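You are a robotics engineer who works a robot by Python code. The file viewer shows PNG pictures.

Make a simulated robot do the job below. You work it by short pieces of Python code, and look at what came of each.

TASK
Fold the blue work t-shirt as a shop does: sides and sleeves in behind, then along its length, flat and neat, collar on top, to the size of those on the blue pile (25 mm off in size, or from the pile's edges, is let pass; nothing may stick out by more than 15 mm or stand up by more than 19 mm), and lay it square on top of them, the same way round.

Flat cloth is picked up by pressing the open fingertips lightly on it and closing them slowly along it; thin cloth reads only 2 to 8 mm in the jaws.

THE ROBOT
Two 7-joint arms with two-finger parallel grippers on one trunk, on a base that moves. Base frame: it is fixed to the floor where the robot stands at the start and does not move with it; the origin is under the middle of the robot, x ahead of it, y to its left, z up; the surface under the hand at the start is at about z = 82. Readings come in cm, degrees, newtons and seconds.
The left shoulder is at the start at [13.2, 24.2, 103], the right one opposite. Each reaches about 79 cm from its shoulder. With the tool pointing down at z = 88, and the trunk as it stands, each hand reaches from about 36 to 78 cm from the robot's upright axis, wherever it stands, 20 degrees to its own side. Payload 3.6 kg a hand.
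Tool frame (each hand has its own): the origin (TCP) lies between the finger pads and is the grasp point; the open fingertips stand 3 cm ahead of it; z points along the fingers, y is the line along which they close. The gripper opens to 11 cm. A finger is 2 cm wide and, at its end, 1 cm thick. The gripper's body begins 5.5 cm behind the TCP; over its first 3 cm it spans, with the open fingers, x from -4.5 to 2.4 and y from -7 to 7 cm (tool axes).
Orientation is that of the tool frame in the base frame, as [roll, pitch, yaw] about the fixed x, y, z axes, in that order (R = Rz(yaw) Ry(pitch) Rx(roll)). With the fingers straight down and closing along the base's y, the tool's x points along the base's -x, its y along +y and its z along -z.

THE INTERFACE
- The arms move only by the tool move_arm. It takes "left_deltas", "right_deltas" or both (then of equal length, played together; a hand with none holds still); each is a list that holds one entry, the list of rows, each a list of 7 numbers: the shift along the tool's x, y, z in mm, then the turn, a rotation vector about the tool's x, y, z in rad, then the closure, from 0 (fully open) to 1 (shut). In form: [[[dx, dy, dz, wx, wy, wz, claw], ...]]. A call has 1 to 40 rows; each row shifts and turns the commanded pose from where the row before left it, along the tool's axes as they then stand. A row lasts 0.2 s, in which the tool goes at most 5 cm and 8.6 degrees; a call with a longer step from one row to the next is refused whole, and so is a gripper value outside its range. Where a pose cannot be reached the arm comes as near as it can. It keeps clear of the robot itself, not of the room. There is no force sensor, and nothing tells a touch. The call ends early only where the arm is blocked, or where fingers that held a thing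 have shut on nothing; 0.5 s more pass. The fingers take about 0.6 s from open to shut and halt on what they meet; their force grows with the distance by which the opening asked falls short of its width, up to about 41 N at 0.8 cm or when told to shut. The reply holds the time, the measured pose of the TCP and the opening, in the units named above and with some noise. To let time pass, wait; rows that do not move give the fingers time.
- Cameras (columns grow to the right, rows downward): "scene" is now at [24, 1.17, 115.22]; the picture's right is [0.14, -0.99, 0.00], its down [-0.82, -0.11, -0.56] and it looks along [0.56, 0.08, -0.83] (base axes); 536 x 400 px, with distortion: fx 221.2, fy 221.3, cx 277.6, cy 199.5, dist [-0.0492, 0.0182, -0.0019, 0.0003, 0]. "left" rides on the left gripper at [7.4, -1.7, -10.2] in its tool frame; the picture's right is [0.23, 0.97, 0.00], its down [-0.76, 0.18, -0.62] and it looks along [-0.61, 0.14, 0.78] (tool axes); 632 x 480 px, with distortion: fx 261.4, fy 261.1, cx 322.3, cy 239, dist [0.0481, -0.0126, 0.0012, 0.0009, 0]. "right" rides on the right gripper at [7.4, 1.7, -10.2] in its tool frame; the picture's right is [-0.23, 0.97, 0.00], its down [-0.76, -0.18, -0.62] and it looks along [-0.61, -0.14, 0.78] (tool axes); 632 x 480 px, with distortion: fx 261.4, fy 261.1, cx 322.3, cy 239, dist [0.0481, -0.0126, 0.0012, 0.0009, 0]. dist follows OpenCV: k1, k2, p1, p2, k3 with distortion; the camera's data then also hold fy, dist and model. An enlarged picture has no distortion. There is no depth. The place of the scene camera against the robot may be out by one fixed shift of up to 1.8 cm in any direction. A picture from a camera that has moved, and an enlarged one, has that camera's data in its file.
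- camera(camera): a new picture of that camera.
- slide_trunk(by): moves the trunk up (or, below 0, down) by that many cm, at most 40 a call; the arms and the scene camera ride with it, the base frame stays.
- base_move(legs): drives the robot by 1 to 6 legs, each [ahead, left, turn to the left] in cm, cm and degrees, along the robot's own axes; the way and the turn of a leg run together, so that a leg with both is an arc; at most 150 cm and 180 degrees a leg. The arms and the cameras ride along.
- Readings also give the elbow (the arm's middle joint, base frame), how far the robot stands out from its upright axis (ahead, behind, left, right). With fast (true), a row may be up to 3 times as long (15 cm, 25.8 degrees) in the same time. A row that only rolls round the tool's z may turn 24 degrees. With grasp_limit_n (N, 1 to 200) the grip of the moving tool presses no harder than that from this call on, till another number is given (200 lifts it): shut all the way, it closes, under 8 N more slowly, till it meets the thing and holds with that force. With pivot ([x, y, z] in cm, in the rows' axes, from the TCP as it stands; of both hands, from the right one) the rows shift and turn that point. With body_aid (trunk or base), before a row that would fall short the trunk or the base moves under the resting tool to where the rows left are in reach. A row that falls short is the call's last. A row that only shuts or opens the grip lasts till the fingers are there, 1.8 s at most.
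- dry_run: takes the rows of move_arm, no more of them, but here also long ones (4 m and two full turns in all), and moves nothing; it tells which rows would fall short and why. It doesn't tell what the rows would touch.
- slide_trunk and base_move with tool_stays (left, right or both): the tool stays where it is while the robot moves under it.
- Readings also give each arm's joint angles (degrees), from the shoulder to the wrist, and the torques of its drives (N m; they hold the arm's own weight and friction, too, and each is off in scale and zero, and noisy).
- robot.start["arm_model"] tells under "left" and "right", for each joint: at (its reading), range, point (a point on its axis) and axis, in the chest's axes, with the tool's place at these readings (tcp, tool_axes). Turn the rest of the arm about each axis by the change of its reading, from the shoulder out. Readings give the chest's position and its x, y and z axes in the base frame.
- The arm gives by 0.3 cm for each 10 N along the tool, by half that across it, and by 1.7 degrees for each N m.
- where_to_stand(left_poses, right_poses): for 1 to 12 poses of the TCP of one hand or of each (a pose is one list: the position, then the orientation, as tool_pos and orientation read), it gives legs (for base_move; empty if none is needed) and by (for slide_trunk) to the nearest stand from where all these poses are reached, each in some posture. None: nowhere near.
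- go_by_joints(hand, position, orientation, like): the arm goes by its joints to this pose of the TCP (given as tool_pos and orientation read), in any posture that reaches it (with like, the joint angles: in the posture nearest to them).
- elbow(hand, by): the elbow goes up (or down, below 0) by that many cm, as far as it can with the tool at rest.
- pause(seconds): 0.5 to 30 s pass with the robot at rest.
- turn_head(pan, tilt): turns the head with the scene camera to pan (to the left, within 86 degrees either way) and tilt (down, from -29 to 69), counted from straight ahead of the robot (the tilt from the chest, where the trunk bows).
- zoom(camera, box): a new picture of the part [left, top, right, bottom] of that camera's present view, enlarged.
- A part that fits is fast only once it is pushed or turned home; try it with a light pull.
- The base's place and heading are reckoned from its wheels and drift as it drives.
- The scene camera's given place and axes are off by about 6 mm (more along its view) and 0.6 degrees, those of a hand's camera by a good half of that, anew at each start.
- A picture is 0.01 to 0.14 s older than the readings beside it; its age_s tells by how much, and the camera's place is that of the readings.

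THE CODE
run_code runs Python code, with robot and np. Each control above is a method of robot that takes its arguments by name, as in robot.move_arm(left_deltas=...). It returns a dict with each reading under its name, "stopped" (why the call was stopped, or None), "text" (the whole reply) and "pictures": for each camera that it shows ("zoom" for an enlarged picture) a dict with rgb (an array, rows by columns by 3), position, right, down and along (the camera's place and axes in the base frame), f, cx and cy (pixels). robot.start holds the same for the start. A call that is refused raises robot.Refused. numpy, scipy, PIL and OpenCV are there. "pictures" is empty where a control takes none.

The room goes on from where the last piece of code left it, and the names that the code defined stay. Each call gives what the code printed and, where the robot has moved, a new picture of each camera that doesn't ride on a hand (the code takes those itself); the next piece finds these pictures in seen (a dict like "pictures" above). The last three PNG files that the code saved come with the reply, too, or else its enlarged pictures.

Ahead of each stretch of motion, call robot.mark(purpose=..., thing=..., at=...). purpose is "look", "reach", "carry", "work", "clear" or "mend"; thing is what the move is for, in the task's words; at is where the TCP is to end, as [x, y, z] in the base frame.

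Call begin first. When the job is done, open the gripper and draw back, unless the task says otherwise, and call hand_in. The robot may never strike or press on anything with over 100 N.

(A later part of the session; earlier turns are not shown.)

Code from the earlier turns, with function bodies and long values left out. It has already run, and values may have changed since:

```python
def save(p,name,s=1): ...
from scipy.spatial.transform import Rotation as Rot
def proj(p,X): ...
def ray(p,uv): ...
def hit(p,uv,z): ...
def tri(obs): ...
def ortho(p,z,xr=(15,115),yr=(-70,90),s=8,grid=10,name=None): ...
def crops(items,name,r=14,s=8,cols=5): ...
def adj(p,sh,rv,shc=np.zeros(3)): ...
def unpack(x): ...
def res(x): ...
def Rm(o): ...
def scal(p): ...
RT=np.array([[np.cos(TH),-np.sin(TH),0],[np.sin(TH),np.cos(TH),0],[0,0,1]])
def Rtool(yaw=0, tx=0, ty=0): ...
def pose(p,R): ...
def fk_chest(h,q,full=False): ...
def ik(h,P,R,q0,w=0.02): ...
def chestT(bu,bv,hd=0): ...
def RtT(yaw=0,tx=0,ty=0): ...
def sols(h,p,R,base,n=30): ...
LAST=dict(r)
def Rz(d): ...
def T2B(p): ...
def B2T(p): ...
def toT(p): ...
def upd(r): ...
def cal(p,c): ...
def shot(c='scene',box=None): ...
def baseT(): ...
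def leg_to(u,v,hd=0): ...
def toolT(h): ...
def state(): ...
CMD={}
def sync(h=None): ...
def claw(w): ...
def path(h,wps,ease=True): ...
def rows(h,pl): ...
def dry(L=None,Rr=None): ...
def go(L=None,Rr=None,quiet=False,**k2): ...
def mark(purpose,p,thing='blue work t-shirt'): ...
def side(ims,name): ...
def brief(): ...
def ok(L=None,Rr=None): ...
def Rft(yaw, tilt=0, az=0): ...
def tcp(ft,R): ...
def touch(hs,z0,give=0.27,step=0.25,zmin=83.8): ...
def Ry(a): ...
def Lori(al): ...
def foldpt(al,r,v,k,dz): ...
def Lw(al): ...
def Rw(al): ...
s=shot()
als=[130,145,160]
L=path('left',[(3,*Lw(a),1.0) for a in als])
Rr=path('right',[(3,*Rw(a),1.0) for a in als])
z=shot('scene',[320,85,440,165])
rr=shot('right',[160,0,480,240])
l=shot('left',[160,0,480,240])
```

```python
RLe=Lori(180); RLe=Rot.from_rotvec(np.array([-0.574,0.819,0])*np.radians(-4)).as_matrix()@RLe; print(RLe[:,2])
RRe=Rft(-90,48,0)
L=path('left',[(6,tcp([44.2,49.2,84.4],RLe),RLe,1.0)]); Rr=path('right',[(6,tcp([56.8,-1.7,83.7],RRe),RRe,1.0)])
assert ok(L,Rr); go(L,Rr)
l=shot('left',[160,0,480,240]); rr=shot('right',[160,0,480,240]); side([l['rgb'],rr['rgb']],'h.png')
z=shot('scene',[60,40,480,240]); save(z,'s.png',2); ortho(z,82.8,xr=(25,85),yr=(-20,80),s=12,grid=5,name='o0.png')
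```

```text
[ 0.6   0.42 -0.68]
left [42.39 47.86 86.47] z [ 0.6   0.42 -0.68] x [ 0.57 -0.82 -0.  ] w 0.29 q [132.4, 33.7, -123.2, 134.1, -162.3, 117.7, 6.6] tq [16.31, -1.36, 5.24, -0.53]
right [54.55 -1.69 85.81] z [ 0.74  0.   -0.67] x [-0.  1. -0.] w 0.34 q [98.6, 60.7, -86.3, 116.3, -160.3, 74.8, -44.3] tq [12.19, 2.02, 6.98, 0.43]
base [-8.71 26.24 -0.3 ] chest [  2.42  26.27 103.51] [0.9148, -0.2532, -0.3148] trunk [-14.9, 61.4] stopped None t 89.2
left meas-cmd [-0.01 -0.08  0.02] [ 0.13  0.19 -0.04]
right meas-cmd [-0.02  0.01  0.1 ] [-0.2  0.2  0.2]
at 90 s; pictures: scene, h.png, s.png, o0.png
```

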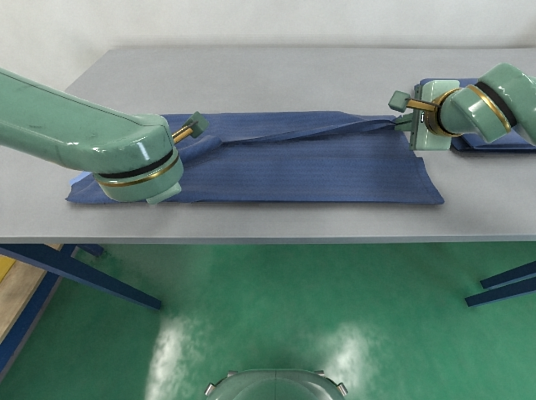

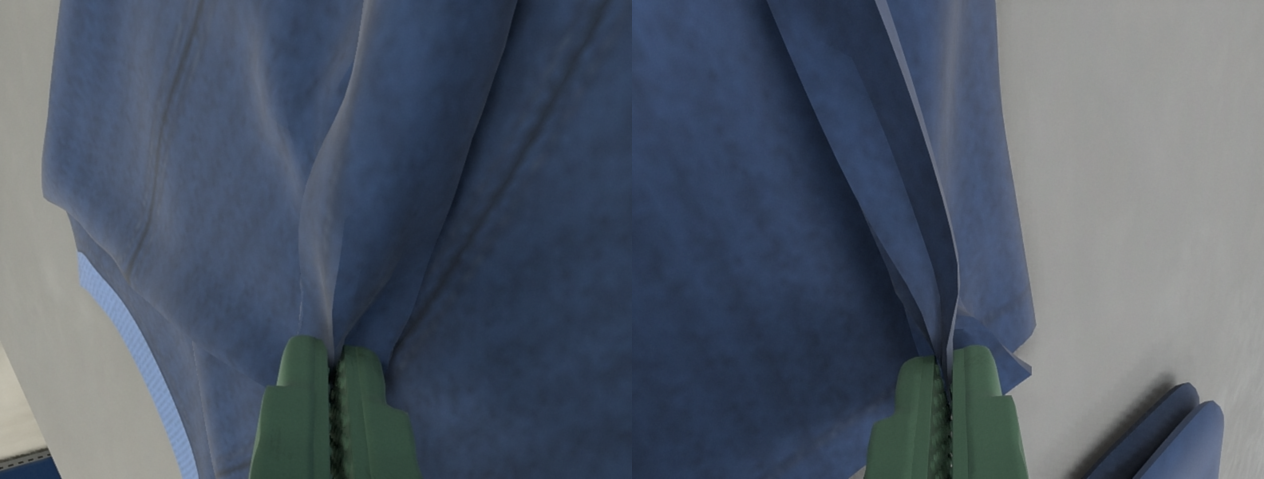

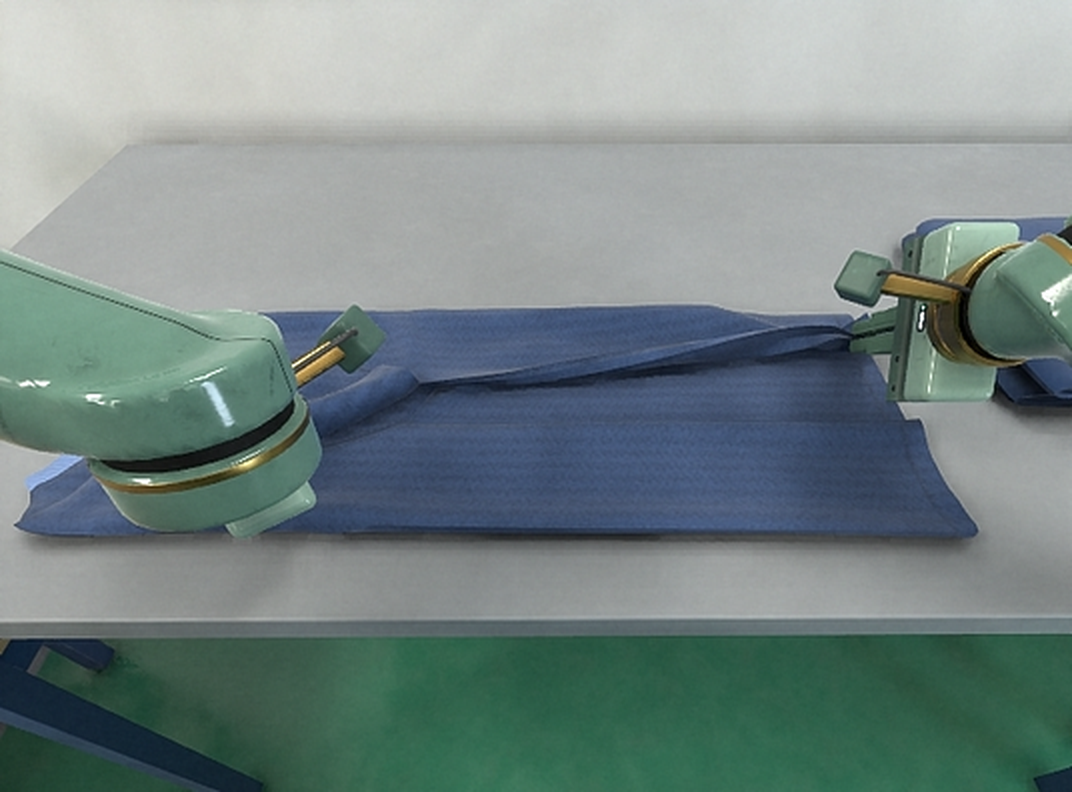

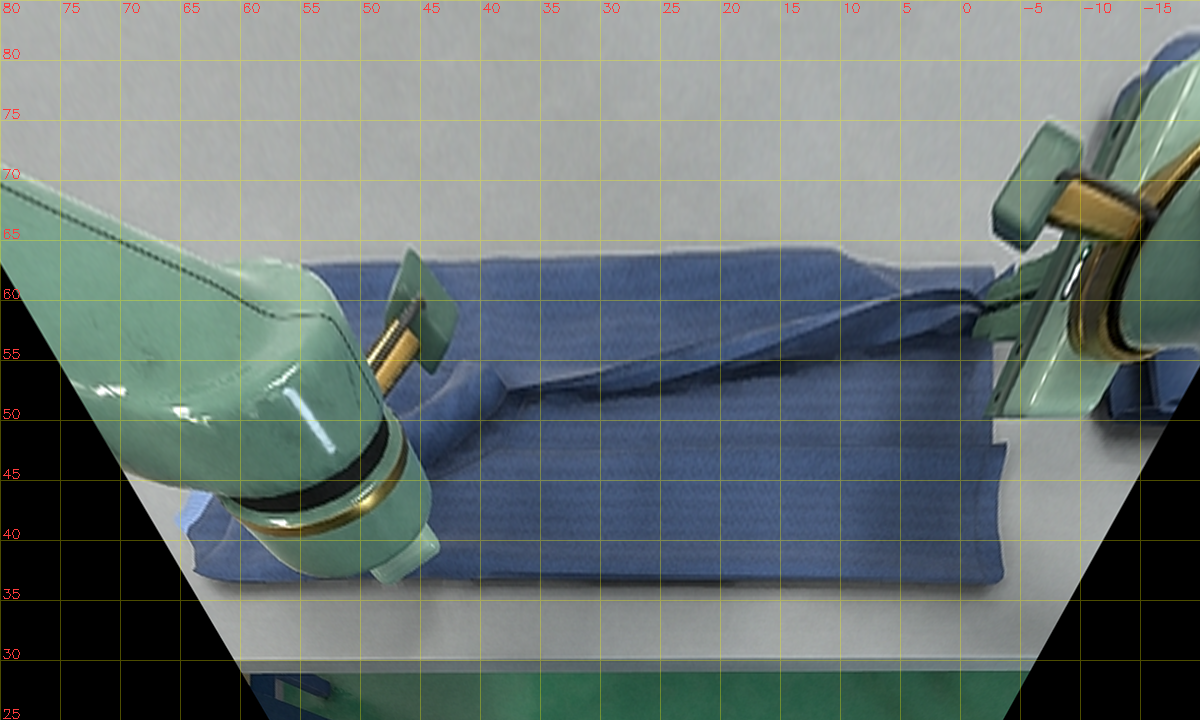

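```python
mark('clear',[38,52,95])
azL=35
RL2=Rft(125,30,azL); RR2=Rft(-90,35,0)
nl=np.array([-0.82,-0.57,0])
L=path('left',[(2,None,None,claw(1.8)),(6,tcp(np.array([44.2,49.2,84.1])+5.5*nl,RL2),RL2,None),(5,[39,52,96],Rft(115,10,azL),claw(3))])
Rr=path('right',[(2,None,None,claw(1.8)),(6,tcp([51.3,-1.7,83.6],RR2),RR2,None),(5,[46,-6,95],Rft(-90,15,0),claw(3))])
assert ok(L,Rr); go(L,Rr)
l=shot('left'); rr=shot('right'); side([l['rgb'],rr['rgb']],'h.png')
z=shot('scene',[60,40,480,240]); save(z,'s.png',2); ortho(z,82.8,xr=(25,85),yr=(-20,80),s=12,grid=5,name='o0.png')
```

```text
left [39.   51.98 96.02] z [ 0.14  0.1  -0.99] x [ 0.42 -0.91 -0.03] w 3.0 q [139.9, 56.6, -103.2, 122.5, -116.4, 114.9, -39.0] tq [15.71, -4.61, 5.74, -1.29]
right [45.9  -5.88 95.11] z [ 0.26  0.01 -0.97] x [-0.    1.    0.01] w 3.09 q [120.6, 64.1, -85.3, 110.4, -127.0, 112.7, -80.9] tq [11.71, -1.66, 6.63, -0.62]
base [-8.71 26.24 -0.3 ] chest [  2.43  26.29 103.5 ] [0.9147, -0.2532, -0.3149] trunk [-14.9, 61.4] stopped None t 93.6
left meas-cmd [-0.   -0.02  0.02] [-0.14 -0.01 -0.05]
right meas-cmd [-0.1   0.12  0.11] [0.3 0.  0.2]
at 94 s; pictures: scene, h.png, s.png, o0.png
```

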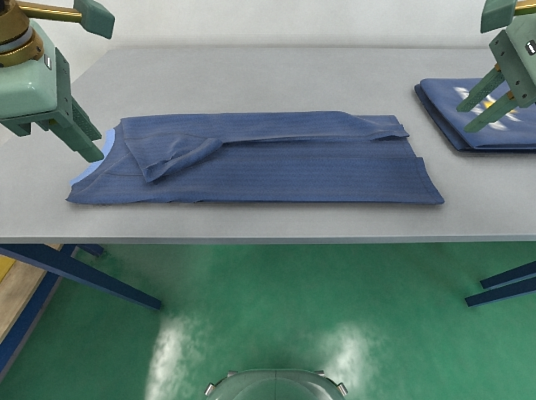

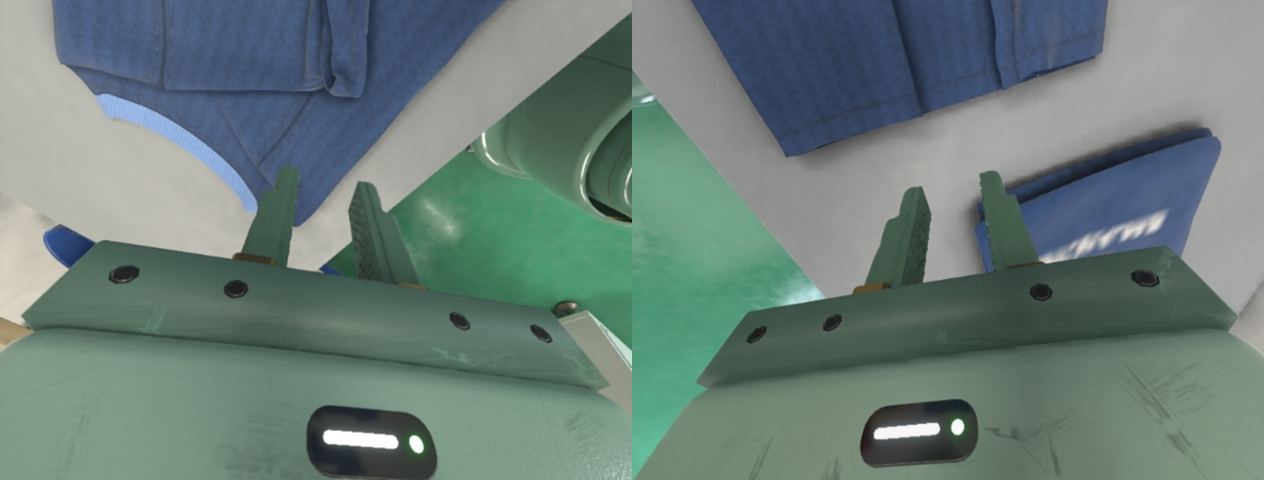

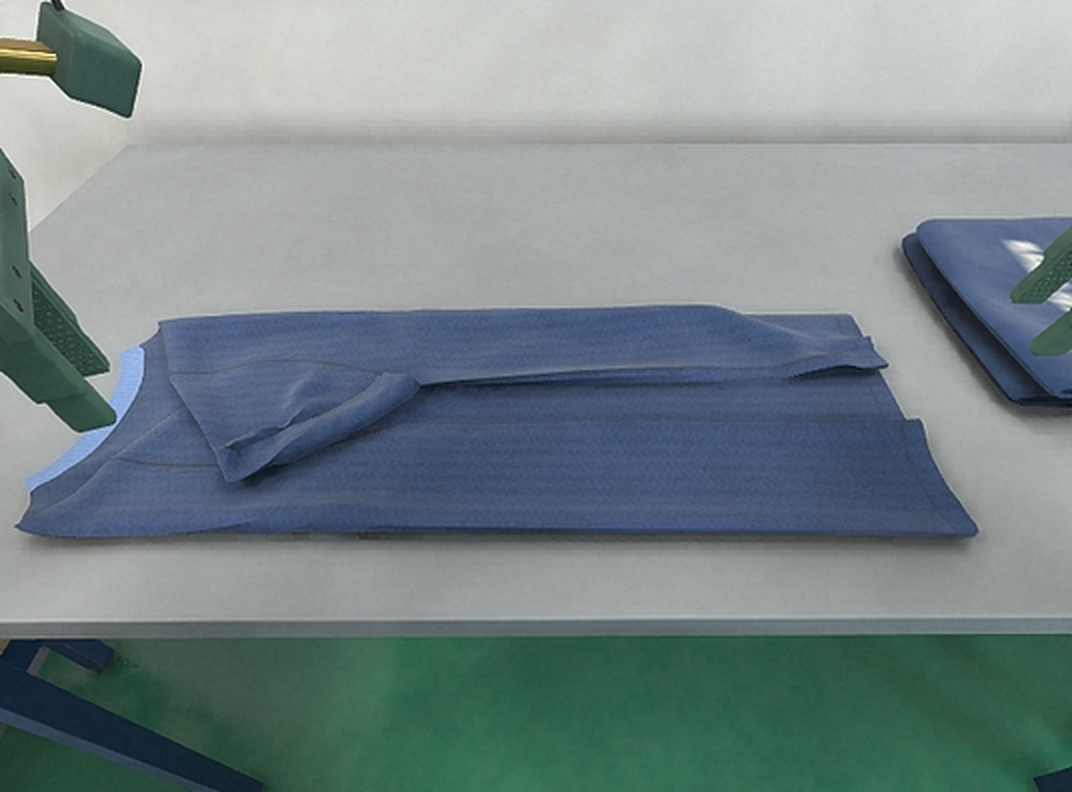

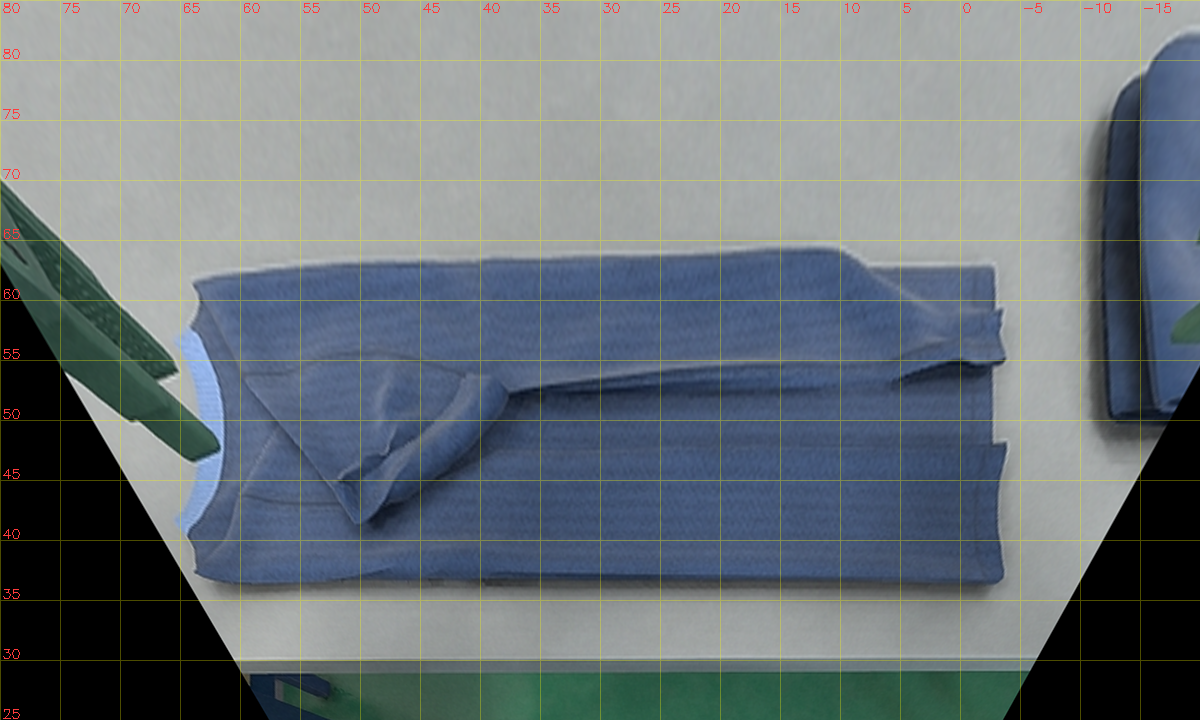

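```python
z1=shot('scene',[120,110,250,200]); save(z1,'a.png',2)
z2=shot('scene',[290,95,430,175]); save(z2,'b.png',2)
l=shot('left',[240,0,440,130]); rr=shot('right',[300,0,500,130]); side([l['rgb'],rr['rgb']],'h.png')
```

```text
at 94 s; pictures: a.png, b.png, h.png
```

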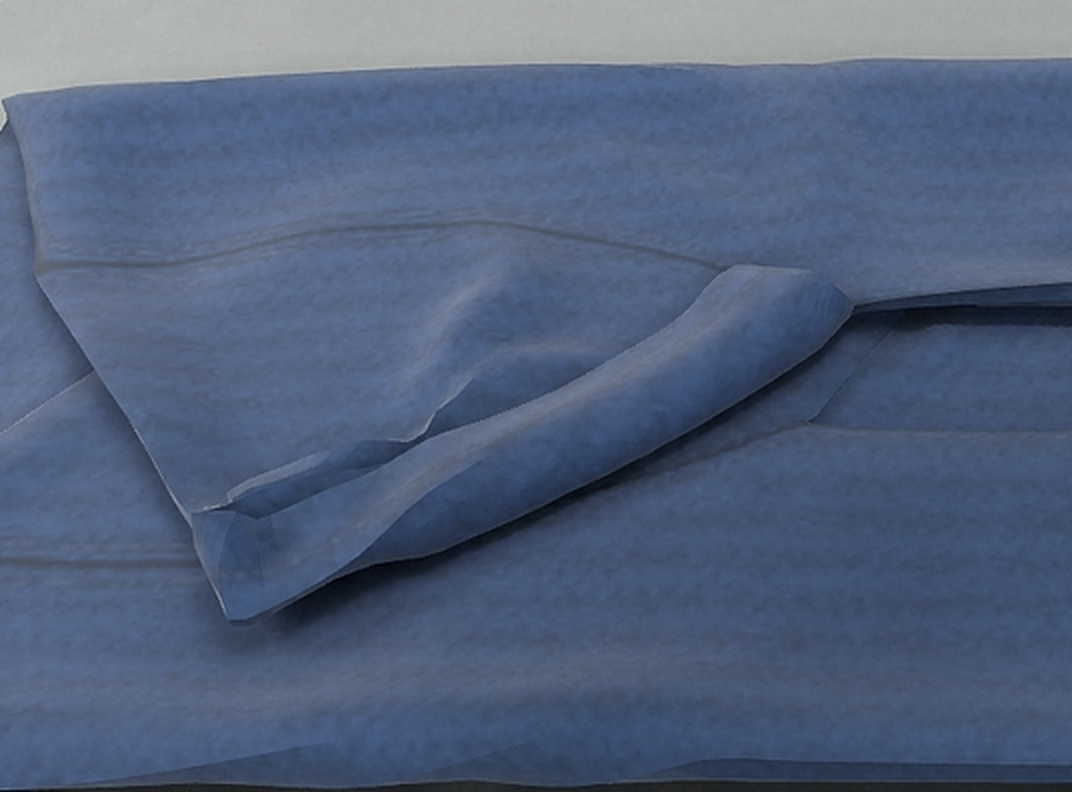

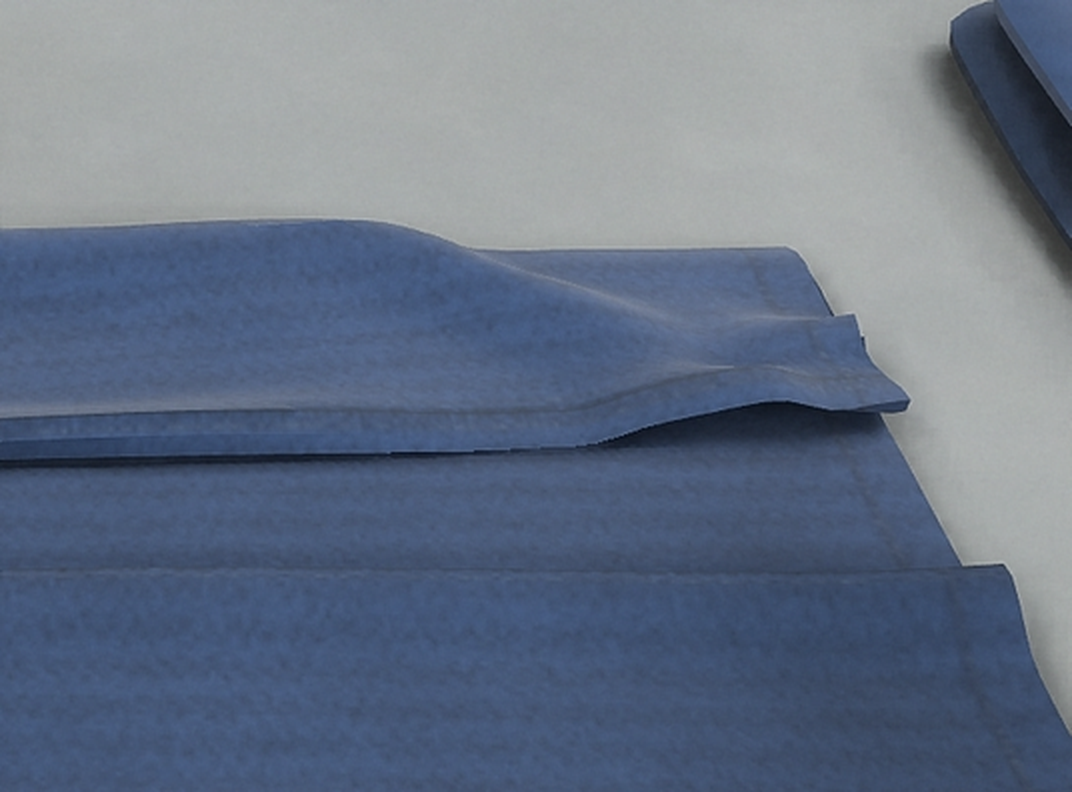

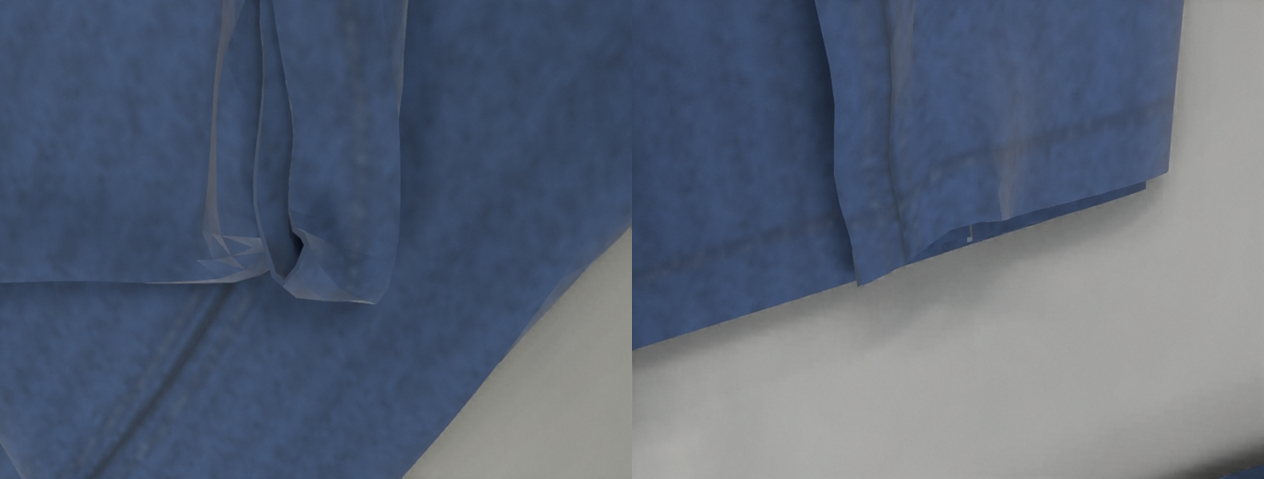

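```python
mark('work',[42.2,41.5,86.3],'sleeve of the blue work t-shirt')
Rs=Rft(35)
L=path('left',[(10,[50.3,47.6,90],Rft(38),claw(6)),(4,[50.4,47.2,86.4],Rs,claw(6))])
assert ok(L); go(L); 
l=shot('left'); save(l,'l.png',1.6)
z1=shot('scene',[110,100,260,210]); save(z1,'a.png',2)
```

```text
left [50.4  47.18 86.35] z [-0.  0. -1.] x [-0.82 -0.58  0.  ] w 6.01 q [124.6, 37.7, -109.4, 91.0, -106.6, 97.1, -124.1] tq [22.05, -0.62, 6.56, -0.75]
right [45.92 -5.89 95.08] z [ 0.26  0.   -0.97] x [-0.  1.  0.] w 3.09 q [120.6, 64.1, -85.4, 110.4, -127.1, 112.6, -80.9] tq [11.43, -1.2, 6.77, -0.63]
base [-8.71 26.24 -0.3 ] chest [  2.44  26.29 103.5 ] [0.9147, -0.2532, -0.315] trunk [-14.9, 61.4] stopped None t 97.2
left meas-cmd [-0.   -0.02 -0.05] [0.11 0.2  0.2 ]
right meas-cmd [-0.08  0.11  0.08] [0.2 0.  0.2]
at 97 s; pictures: scene, l.png, a.png
```

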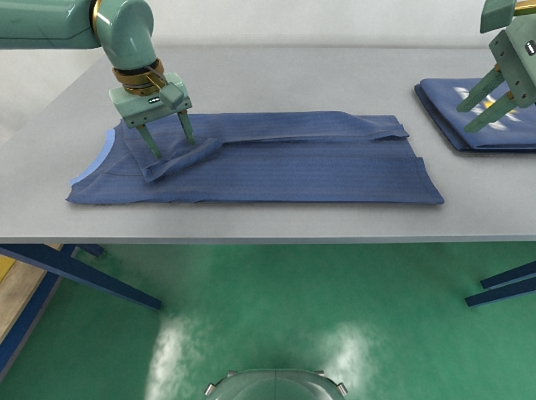

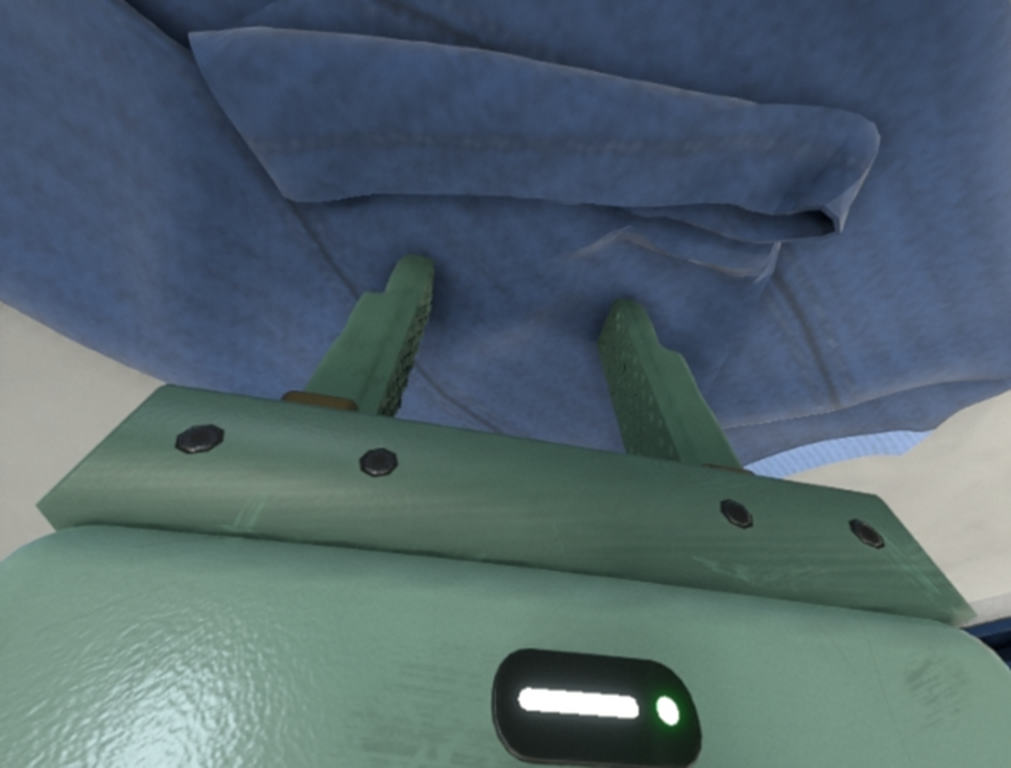

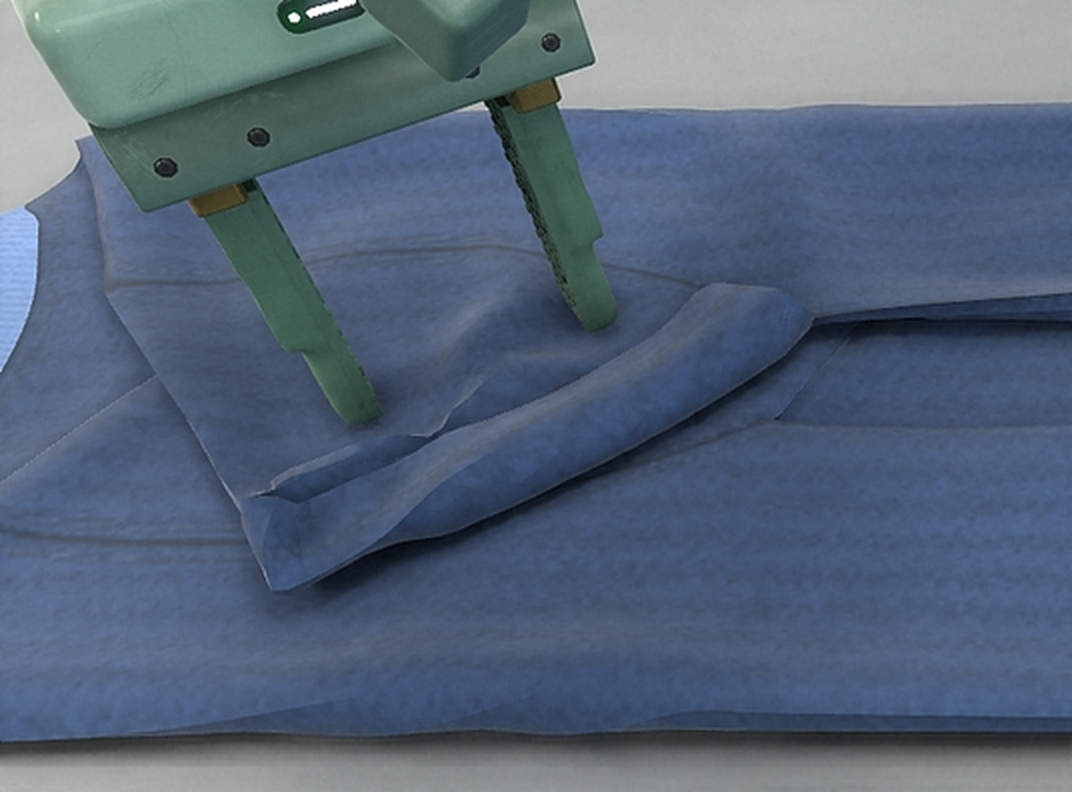

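```python
p0=np.array([50.4,47.2,86.15])
go(path('left',[(2,p0+0.7*nl,None,None),(6,p0+5*nl,None,None)]),quiet=True); brief()
l=shot('left'); save(l,'l.png',1.6)
z1=shot('scene',[110,100,260,210]); save(z1,'a.png',2)
```

```text
l z=86.13 cmd=86.15 w=6.01 tq=[20.07, -0.74, 6.63, -0.34, 0.22, 0.31] | r z=95.08 cmd=95.00 w=3.09 tq=[11.56, -1.11, 6.58, -0.66, -0.15, -0.09]
at 99 s; pictures: scene, l.png, a.png
```

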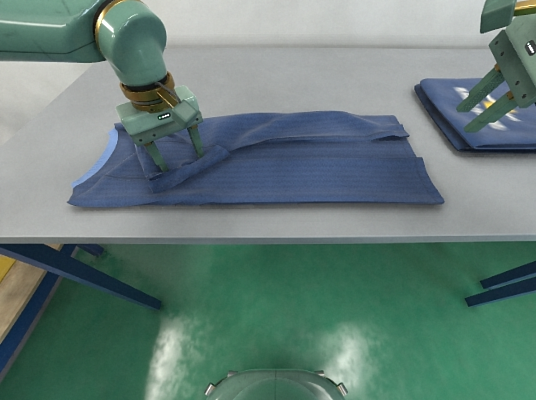

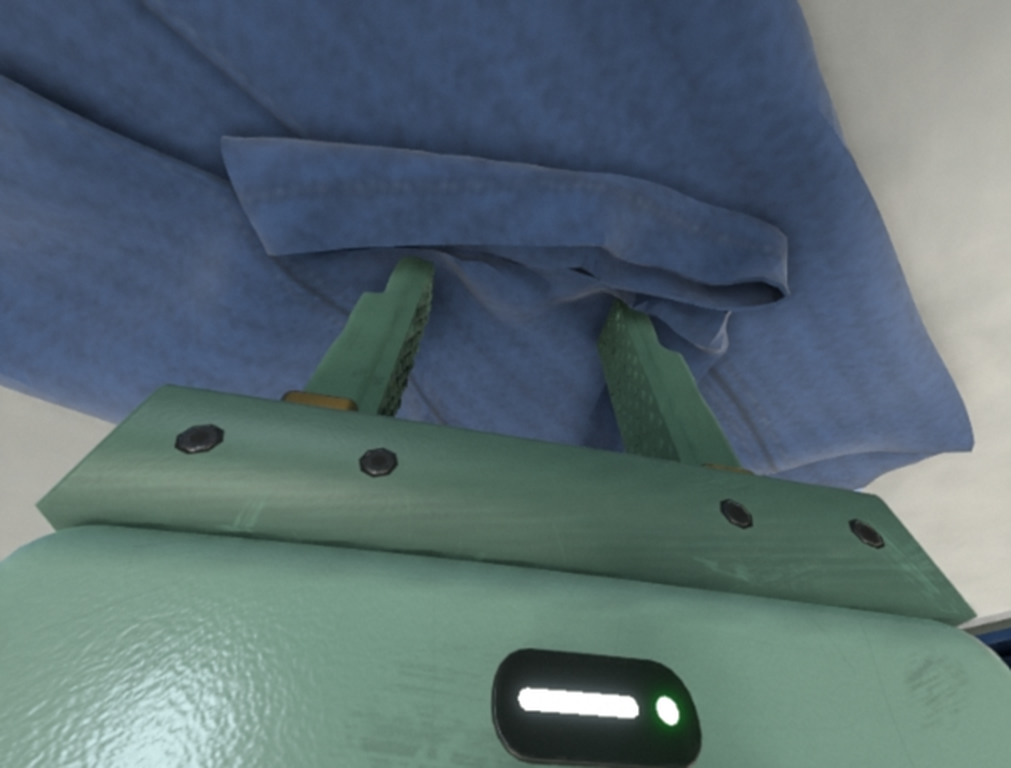

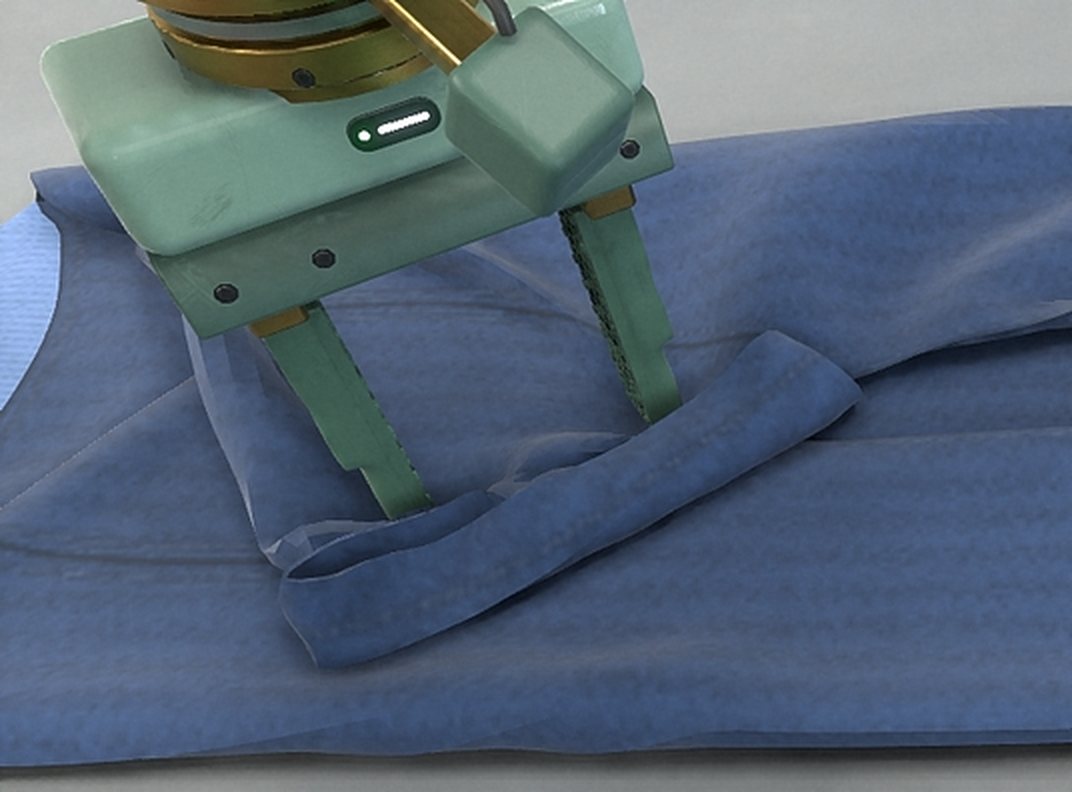

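```python
z=shot('scene',[50,70,460,230]); save(z,'s.png',2); ortho(z,82.8,xr=(25,75),yr=(-10,75),s=14,grid=5,name='o0.png')
ortho(l,83.3,xr=(30,62),yr=(28,68),s=24,grid=2,name='o1.png')
```

```text
at 99 s; pictures: s.png, o0.png, o1.png
```

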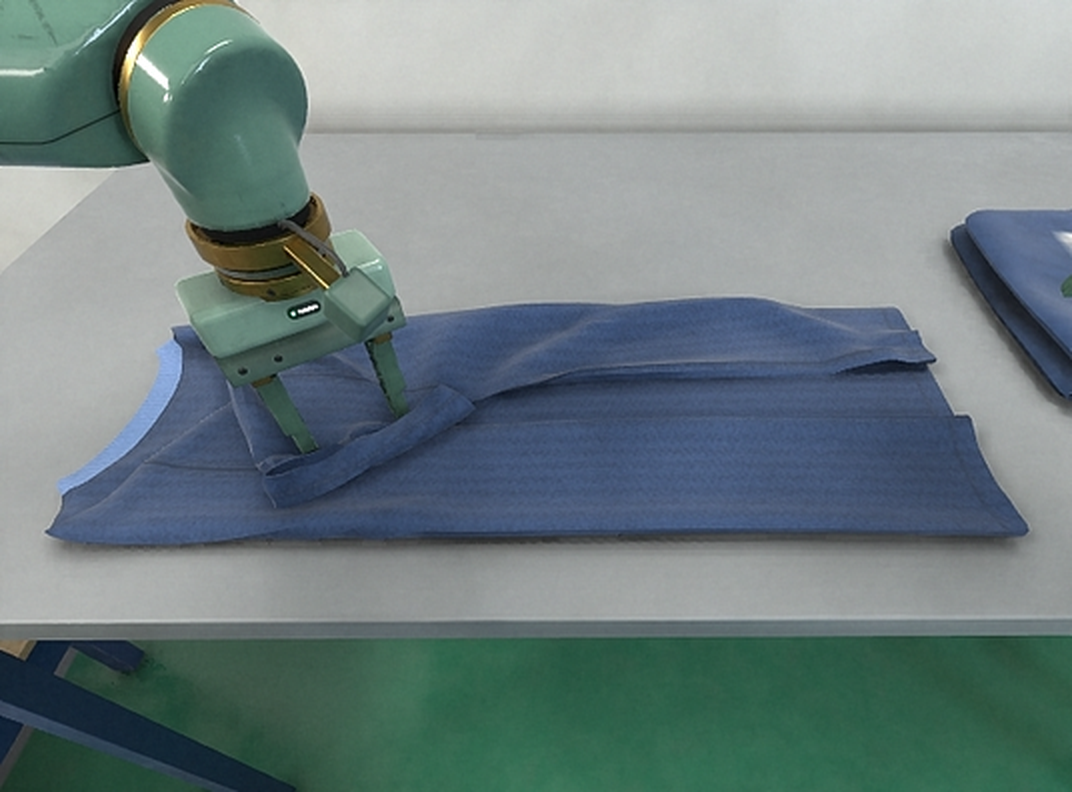

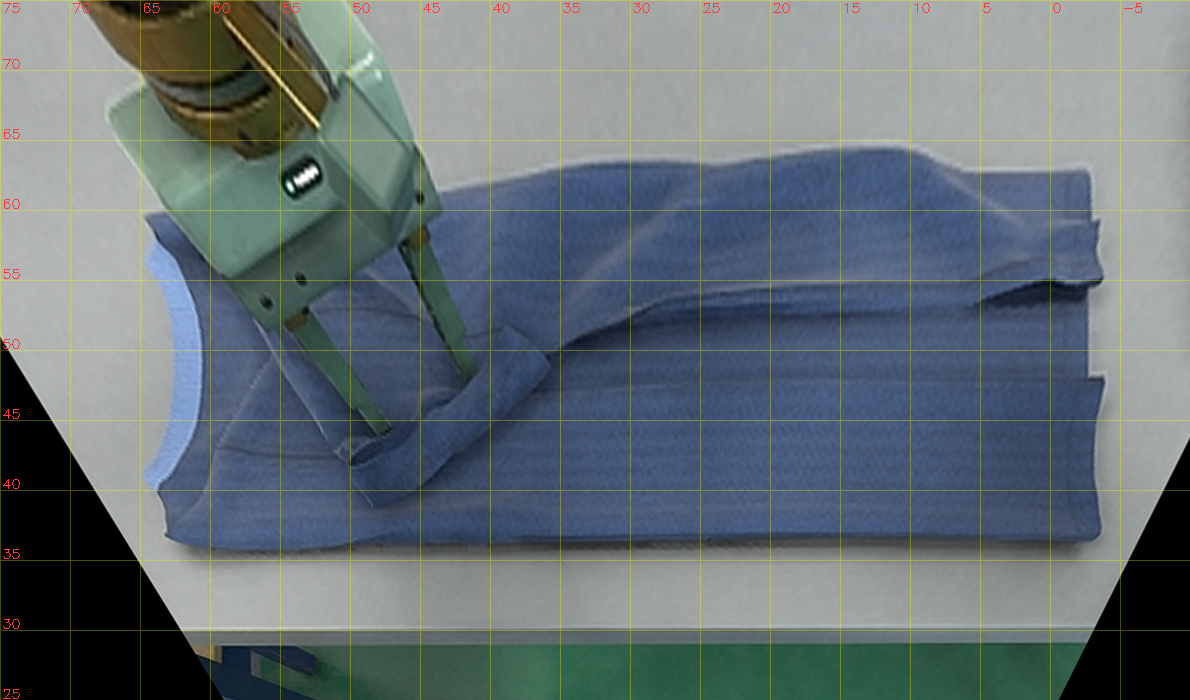

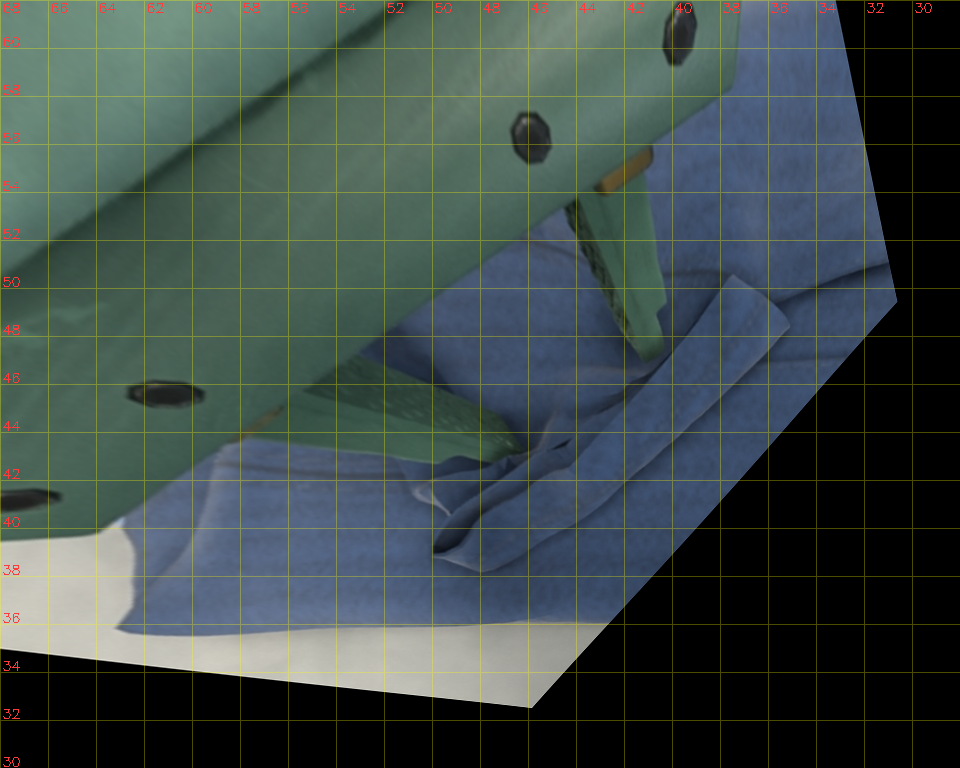

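```python
mark('mend',[50,47,86],'sleeve of the blue work t-shirt')
p1=p0+5*nl
go(path('left',[(1,p1+[0,0,-0.25]-0.2*nl,None,None),(7,p1+[0,0,-0.25]-3.6*nl,None,None)]),quiet=True); brief()
l=shot('left'); save(l,'l.png',1.6)
z=shot('scene',[50,70,460,230]); save(z,'s.png',2); ortho(z,82.8,xr=(25,75),yr=(-10,75),s=14,grid=5,name='o0.png')
```

```text
l z=85.89 cmd=85.90 w=6.01 tq=[21.12, -0.11, 6.11, -0.65, -0.06, 0.19] | r z=95.09 cmd=95.00 w=3.09 tq=[11.66, -1.7, 6.68, -0.95, -0.11, -0.13]
at 101 s; pictures: scene, l.png, s.png, o0.png
```

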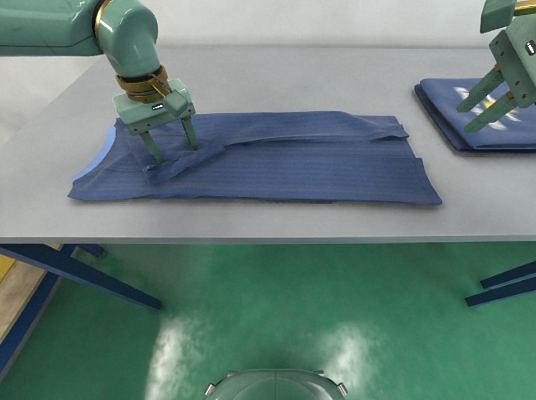

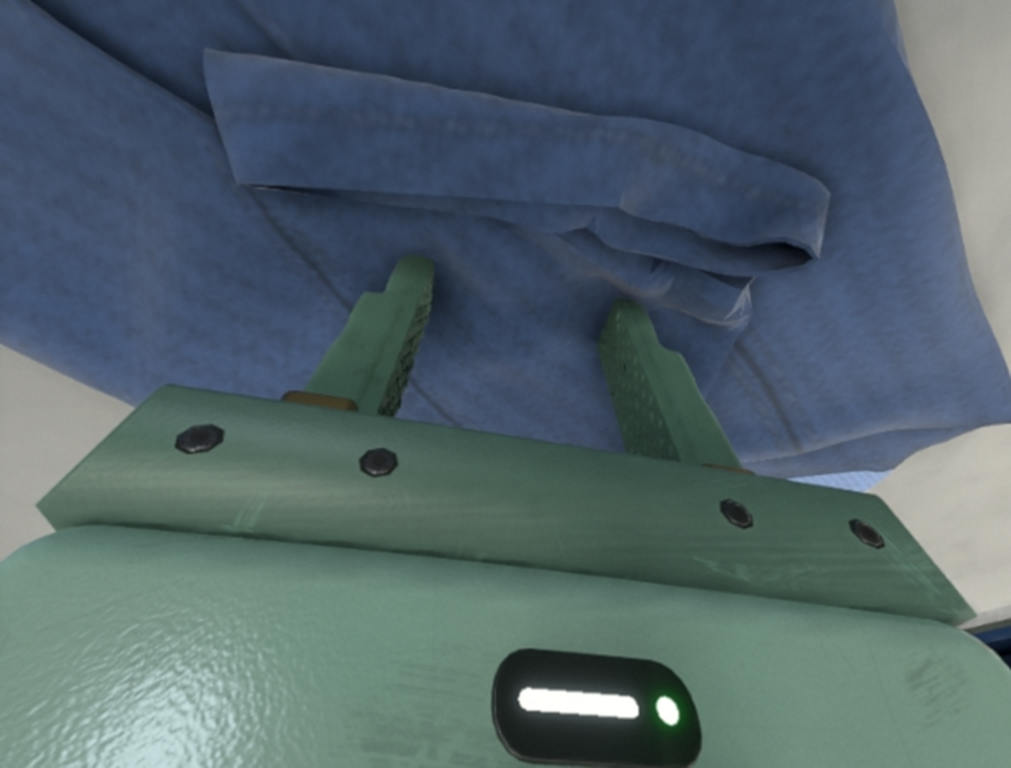

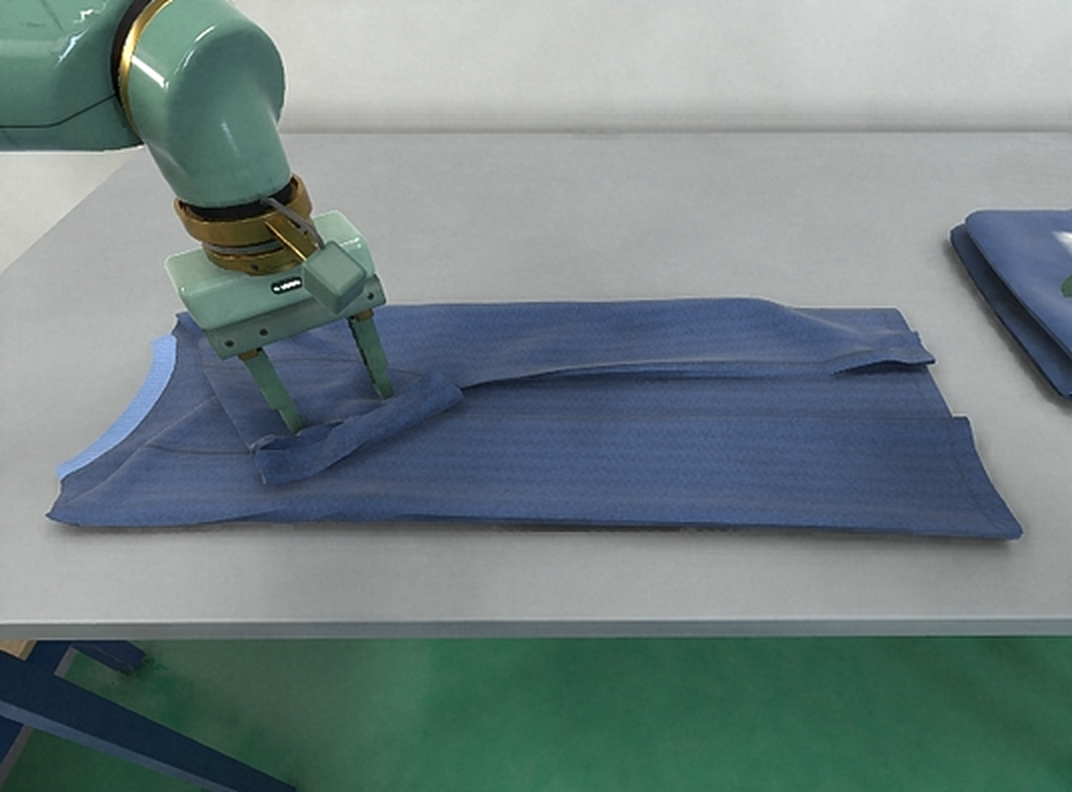

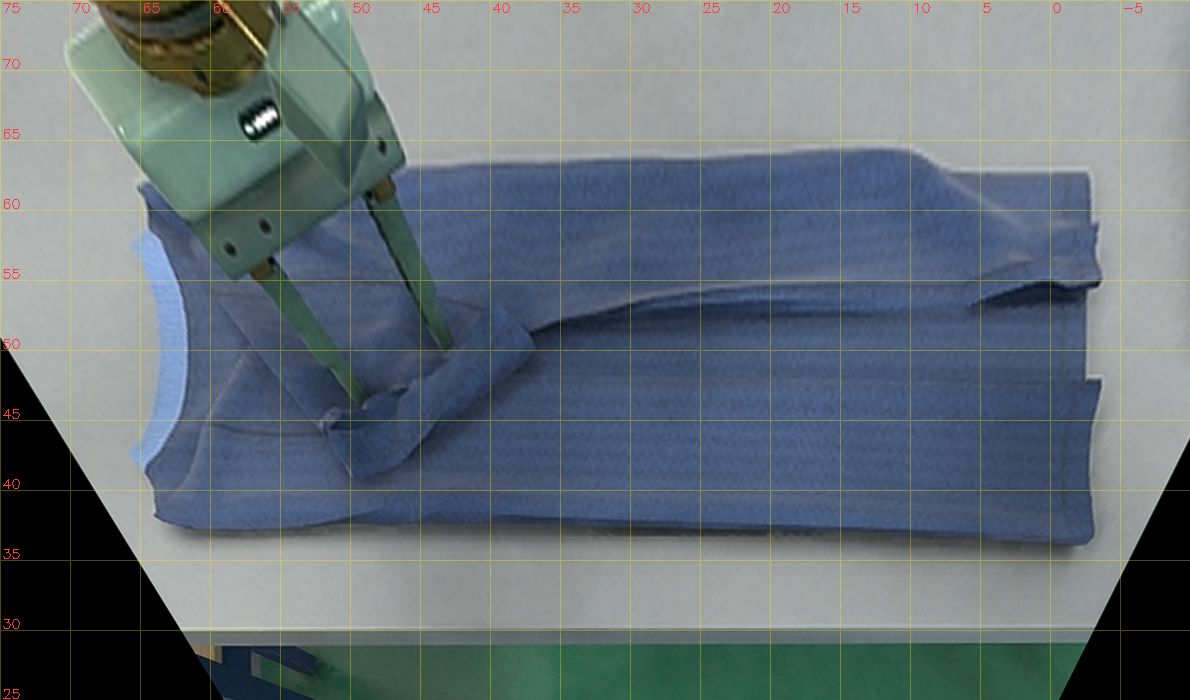

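```python
import time
mark('mend',[57.5,47.5,86],'far side of the blue work t-shirt')
RP=Rft(-150,28,30)
pL=CMD['left'][0]
L=path('left',[(3,pL+[0.5,0,3.5],Rft(45),None),(13,[57.3,47.5,90],Rft(150),claw(10)),(5,[57.5,47.5,87.0],Rft(180),claw(10))])
Rr=path('right',[(8,[40,18,95],Rft(-115,22,10),claw(1)),(8,tcp([39,42.5,88],RP),RP,1.0),(5,tcp([39.3,44,84.0],RP),RP,1.0)])
dry(L,Rr)
def simq(h,pl,base=None,q=None):
    if base is None: A=RT.T@np.array(LAST['chest axes']).T; b=B2T(LAST['chest position'])
    else: A,b=chestT(*base)
    q=np.array(LAST[h+'_joint angles']) if q is None else q; out=[]
    for p,R,c in pl:
        q,e=ik(h,A.T@(p-b),A.T@R,q); pts=fk_chest(h,q,True)[2]; out.append((q,e,A@pts[3]+b,A@pts[5]+b))
    return out
for h,pl in (('left',L),('right',Rr)):
    for q,e,el,w in simq(h,pl)[::5]: print(h,np.round(q),round(e,2),np.round(el),np.round(w))
```

```text
left_deltas 21 max step 15.0 8.1
right_deltas 21 max step 38.3 4.8
every row is in reach
left [ 126.   38. -109.   94. -107.   98. -119.] 0.0 [ 30.  67. 110.] [ 49.  46. 106.]
left [ 126.   36. -107.   88. -107.  103.  -94.] 0.01 [ 30.  66. 110.] [ 51.  47. 109.]
left [ 124.   32. -105.   75. -109.  105.  -62.] 0.02 [ 32.  64. 110.] [ 55.  47. 109.]
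left [ 121.   28. -103.   66. -111.  108.  -28.] 0.01 [ 33.  63. 109.] [ 57.  48. 109.]
left [ 117.   29. -100.   67. -115.  106.    4.] 0.01 [ 33.  63. 107.] [ 58.  48. 106.]
right [ 120.   62.  -84.  114. -128.  113.  -72.] 0.0 [ 21. -24. 107.] [ 40.  -3. 113.]
right [ 116.   42.  -78.  124. -134.  117.  -29.] 0.0 [ 29. -17. 107.] [ 35.  11. 113.]
right [ 112.   12.  -77.  114. -146.  121.    6.] 0.0 [ 35.  -2. 106.] [ 32.  26. 112.]
right [ 103.   -9.  -78.   98. -160.  117.   31.] 0.0 [ 35.  10. 101.] [ 30.  37. 107.]
right [  98.  -11.  -81.   94. -163.  113.   33.] 0.01 [34. 11. 98.] [ 30.  39. 103.]
at 101 s; pictures: scene
```

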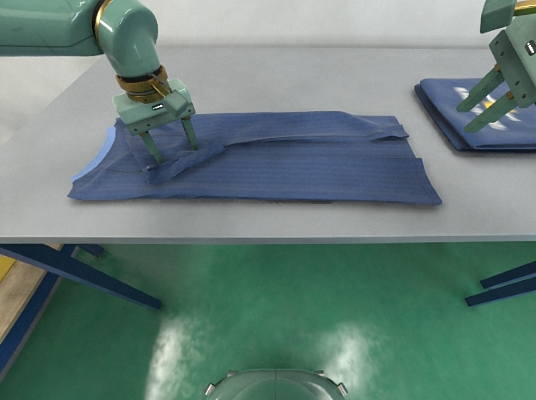

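```python
go(L,Rr)
l=shot('left'); rr=shot('right'); side([l['rgb'],rr['rgb']],'h.png')
side([ortho(l,83.0,xr=(32,70),yr=(30,68),s=16,grid=2),ortho(rr,83.0,xr=(32,70),yr=(28,66),s=16,grid=2)],'o0.png')
```

```text
left [57.55 47.56 86.87] z [-0.01 -0.   -1.  ] x [ 1.    0.01 -0.01] w 10.02 q [116.7, 28.4, -100.0, 66.4, -114.4, 106.4, 3.9] tq [25.25, -1.04, 6.0, -0.51]
right [38.   43.35 86.65] z [ 0.41  0.23 -0.88] x [0.76 0.44 0.47] w 0.0 q [111.0, -9.8, -91.3, 94.5, -144.2, 97.0, 47.3] tq [12.24, 1.52, 6.76, 0.62]
base [-8.71 26.24 -0.3 ] chest [  2.42  26.31 103.57] [0.9149, -0.2533, -0.3142] trunk [-14.9, 61.4] stopped None t 105.9
left meas-cmd [ 0.05  0.06 -0.13] [-0.   0.3  0.3]
right meas-cmd [-0.08  0.06  0.  ] [-0. -0.  0.]
at 106 s; pictures: scene, h.png, o0.png
```

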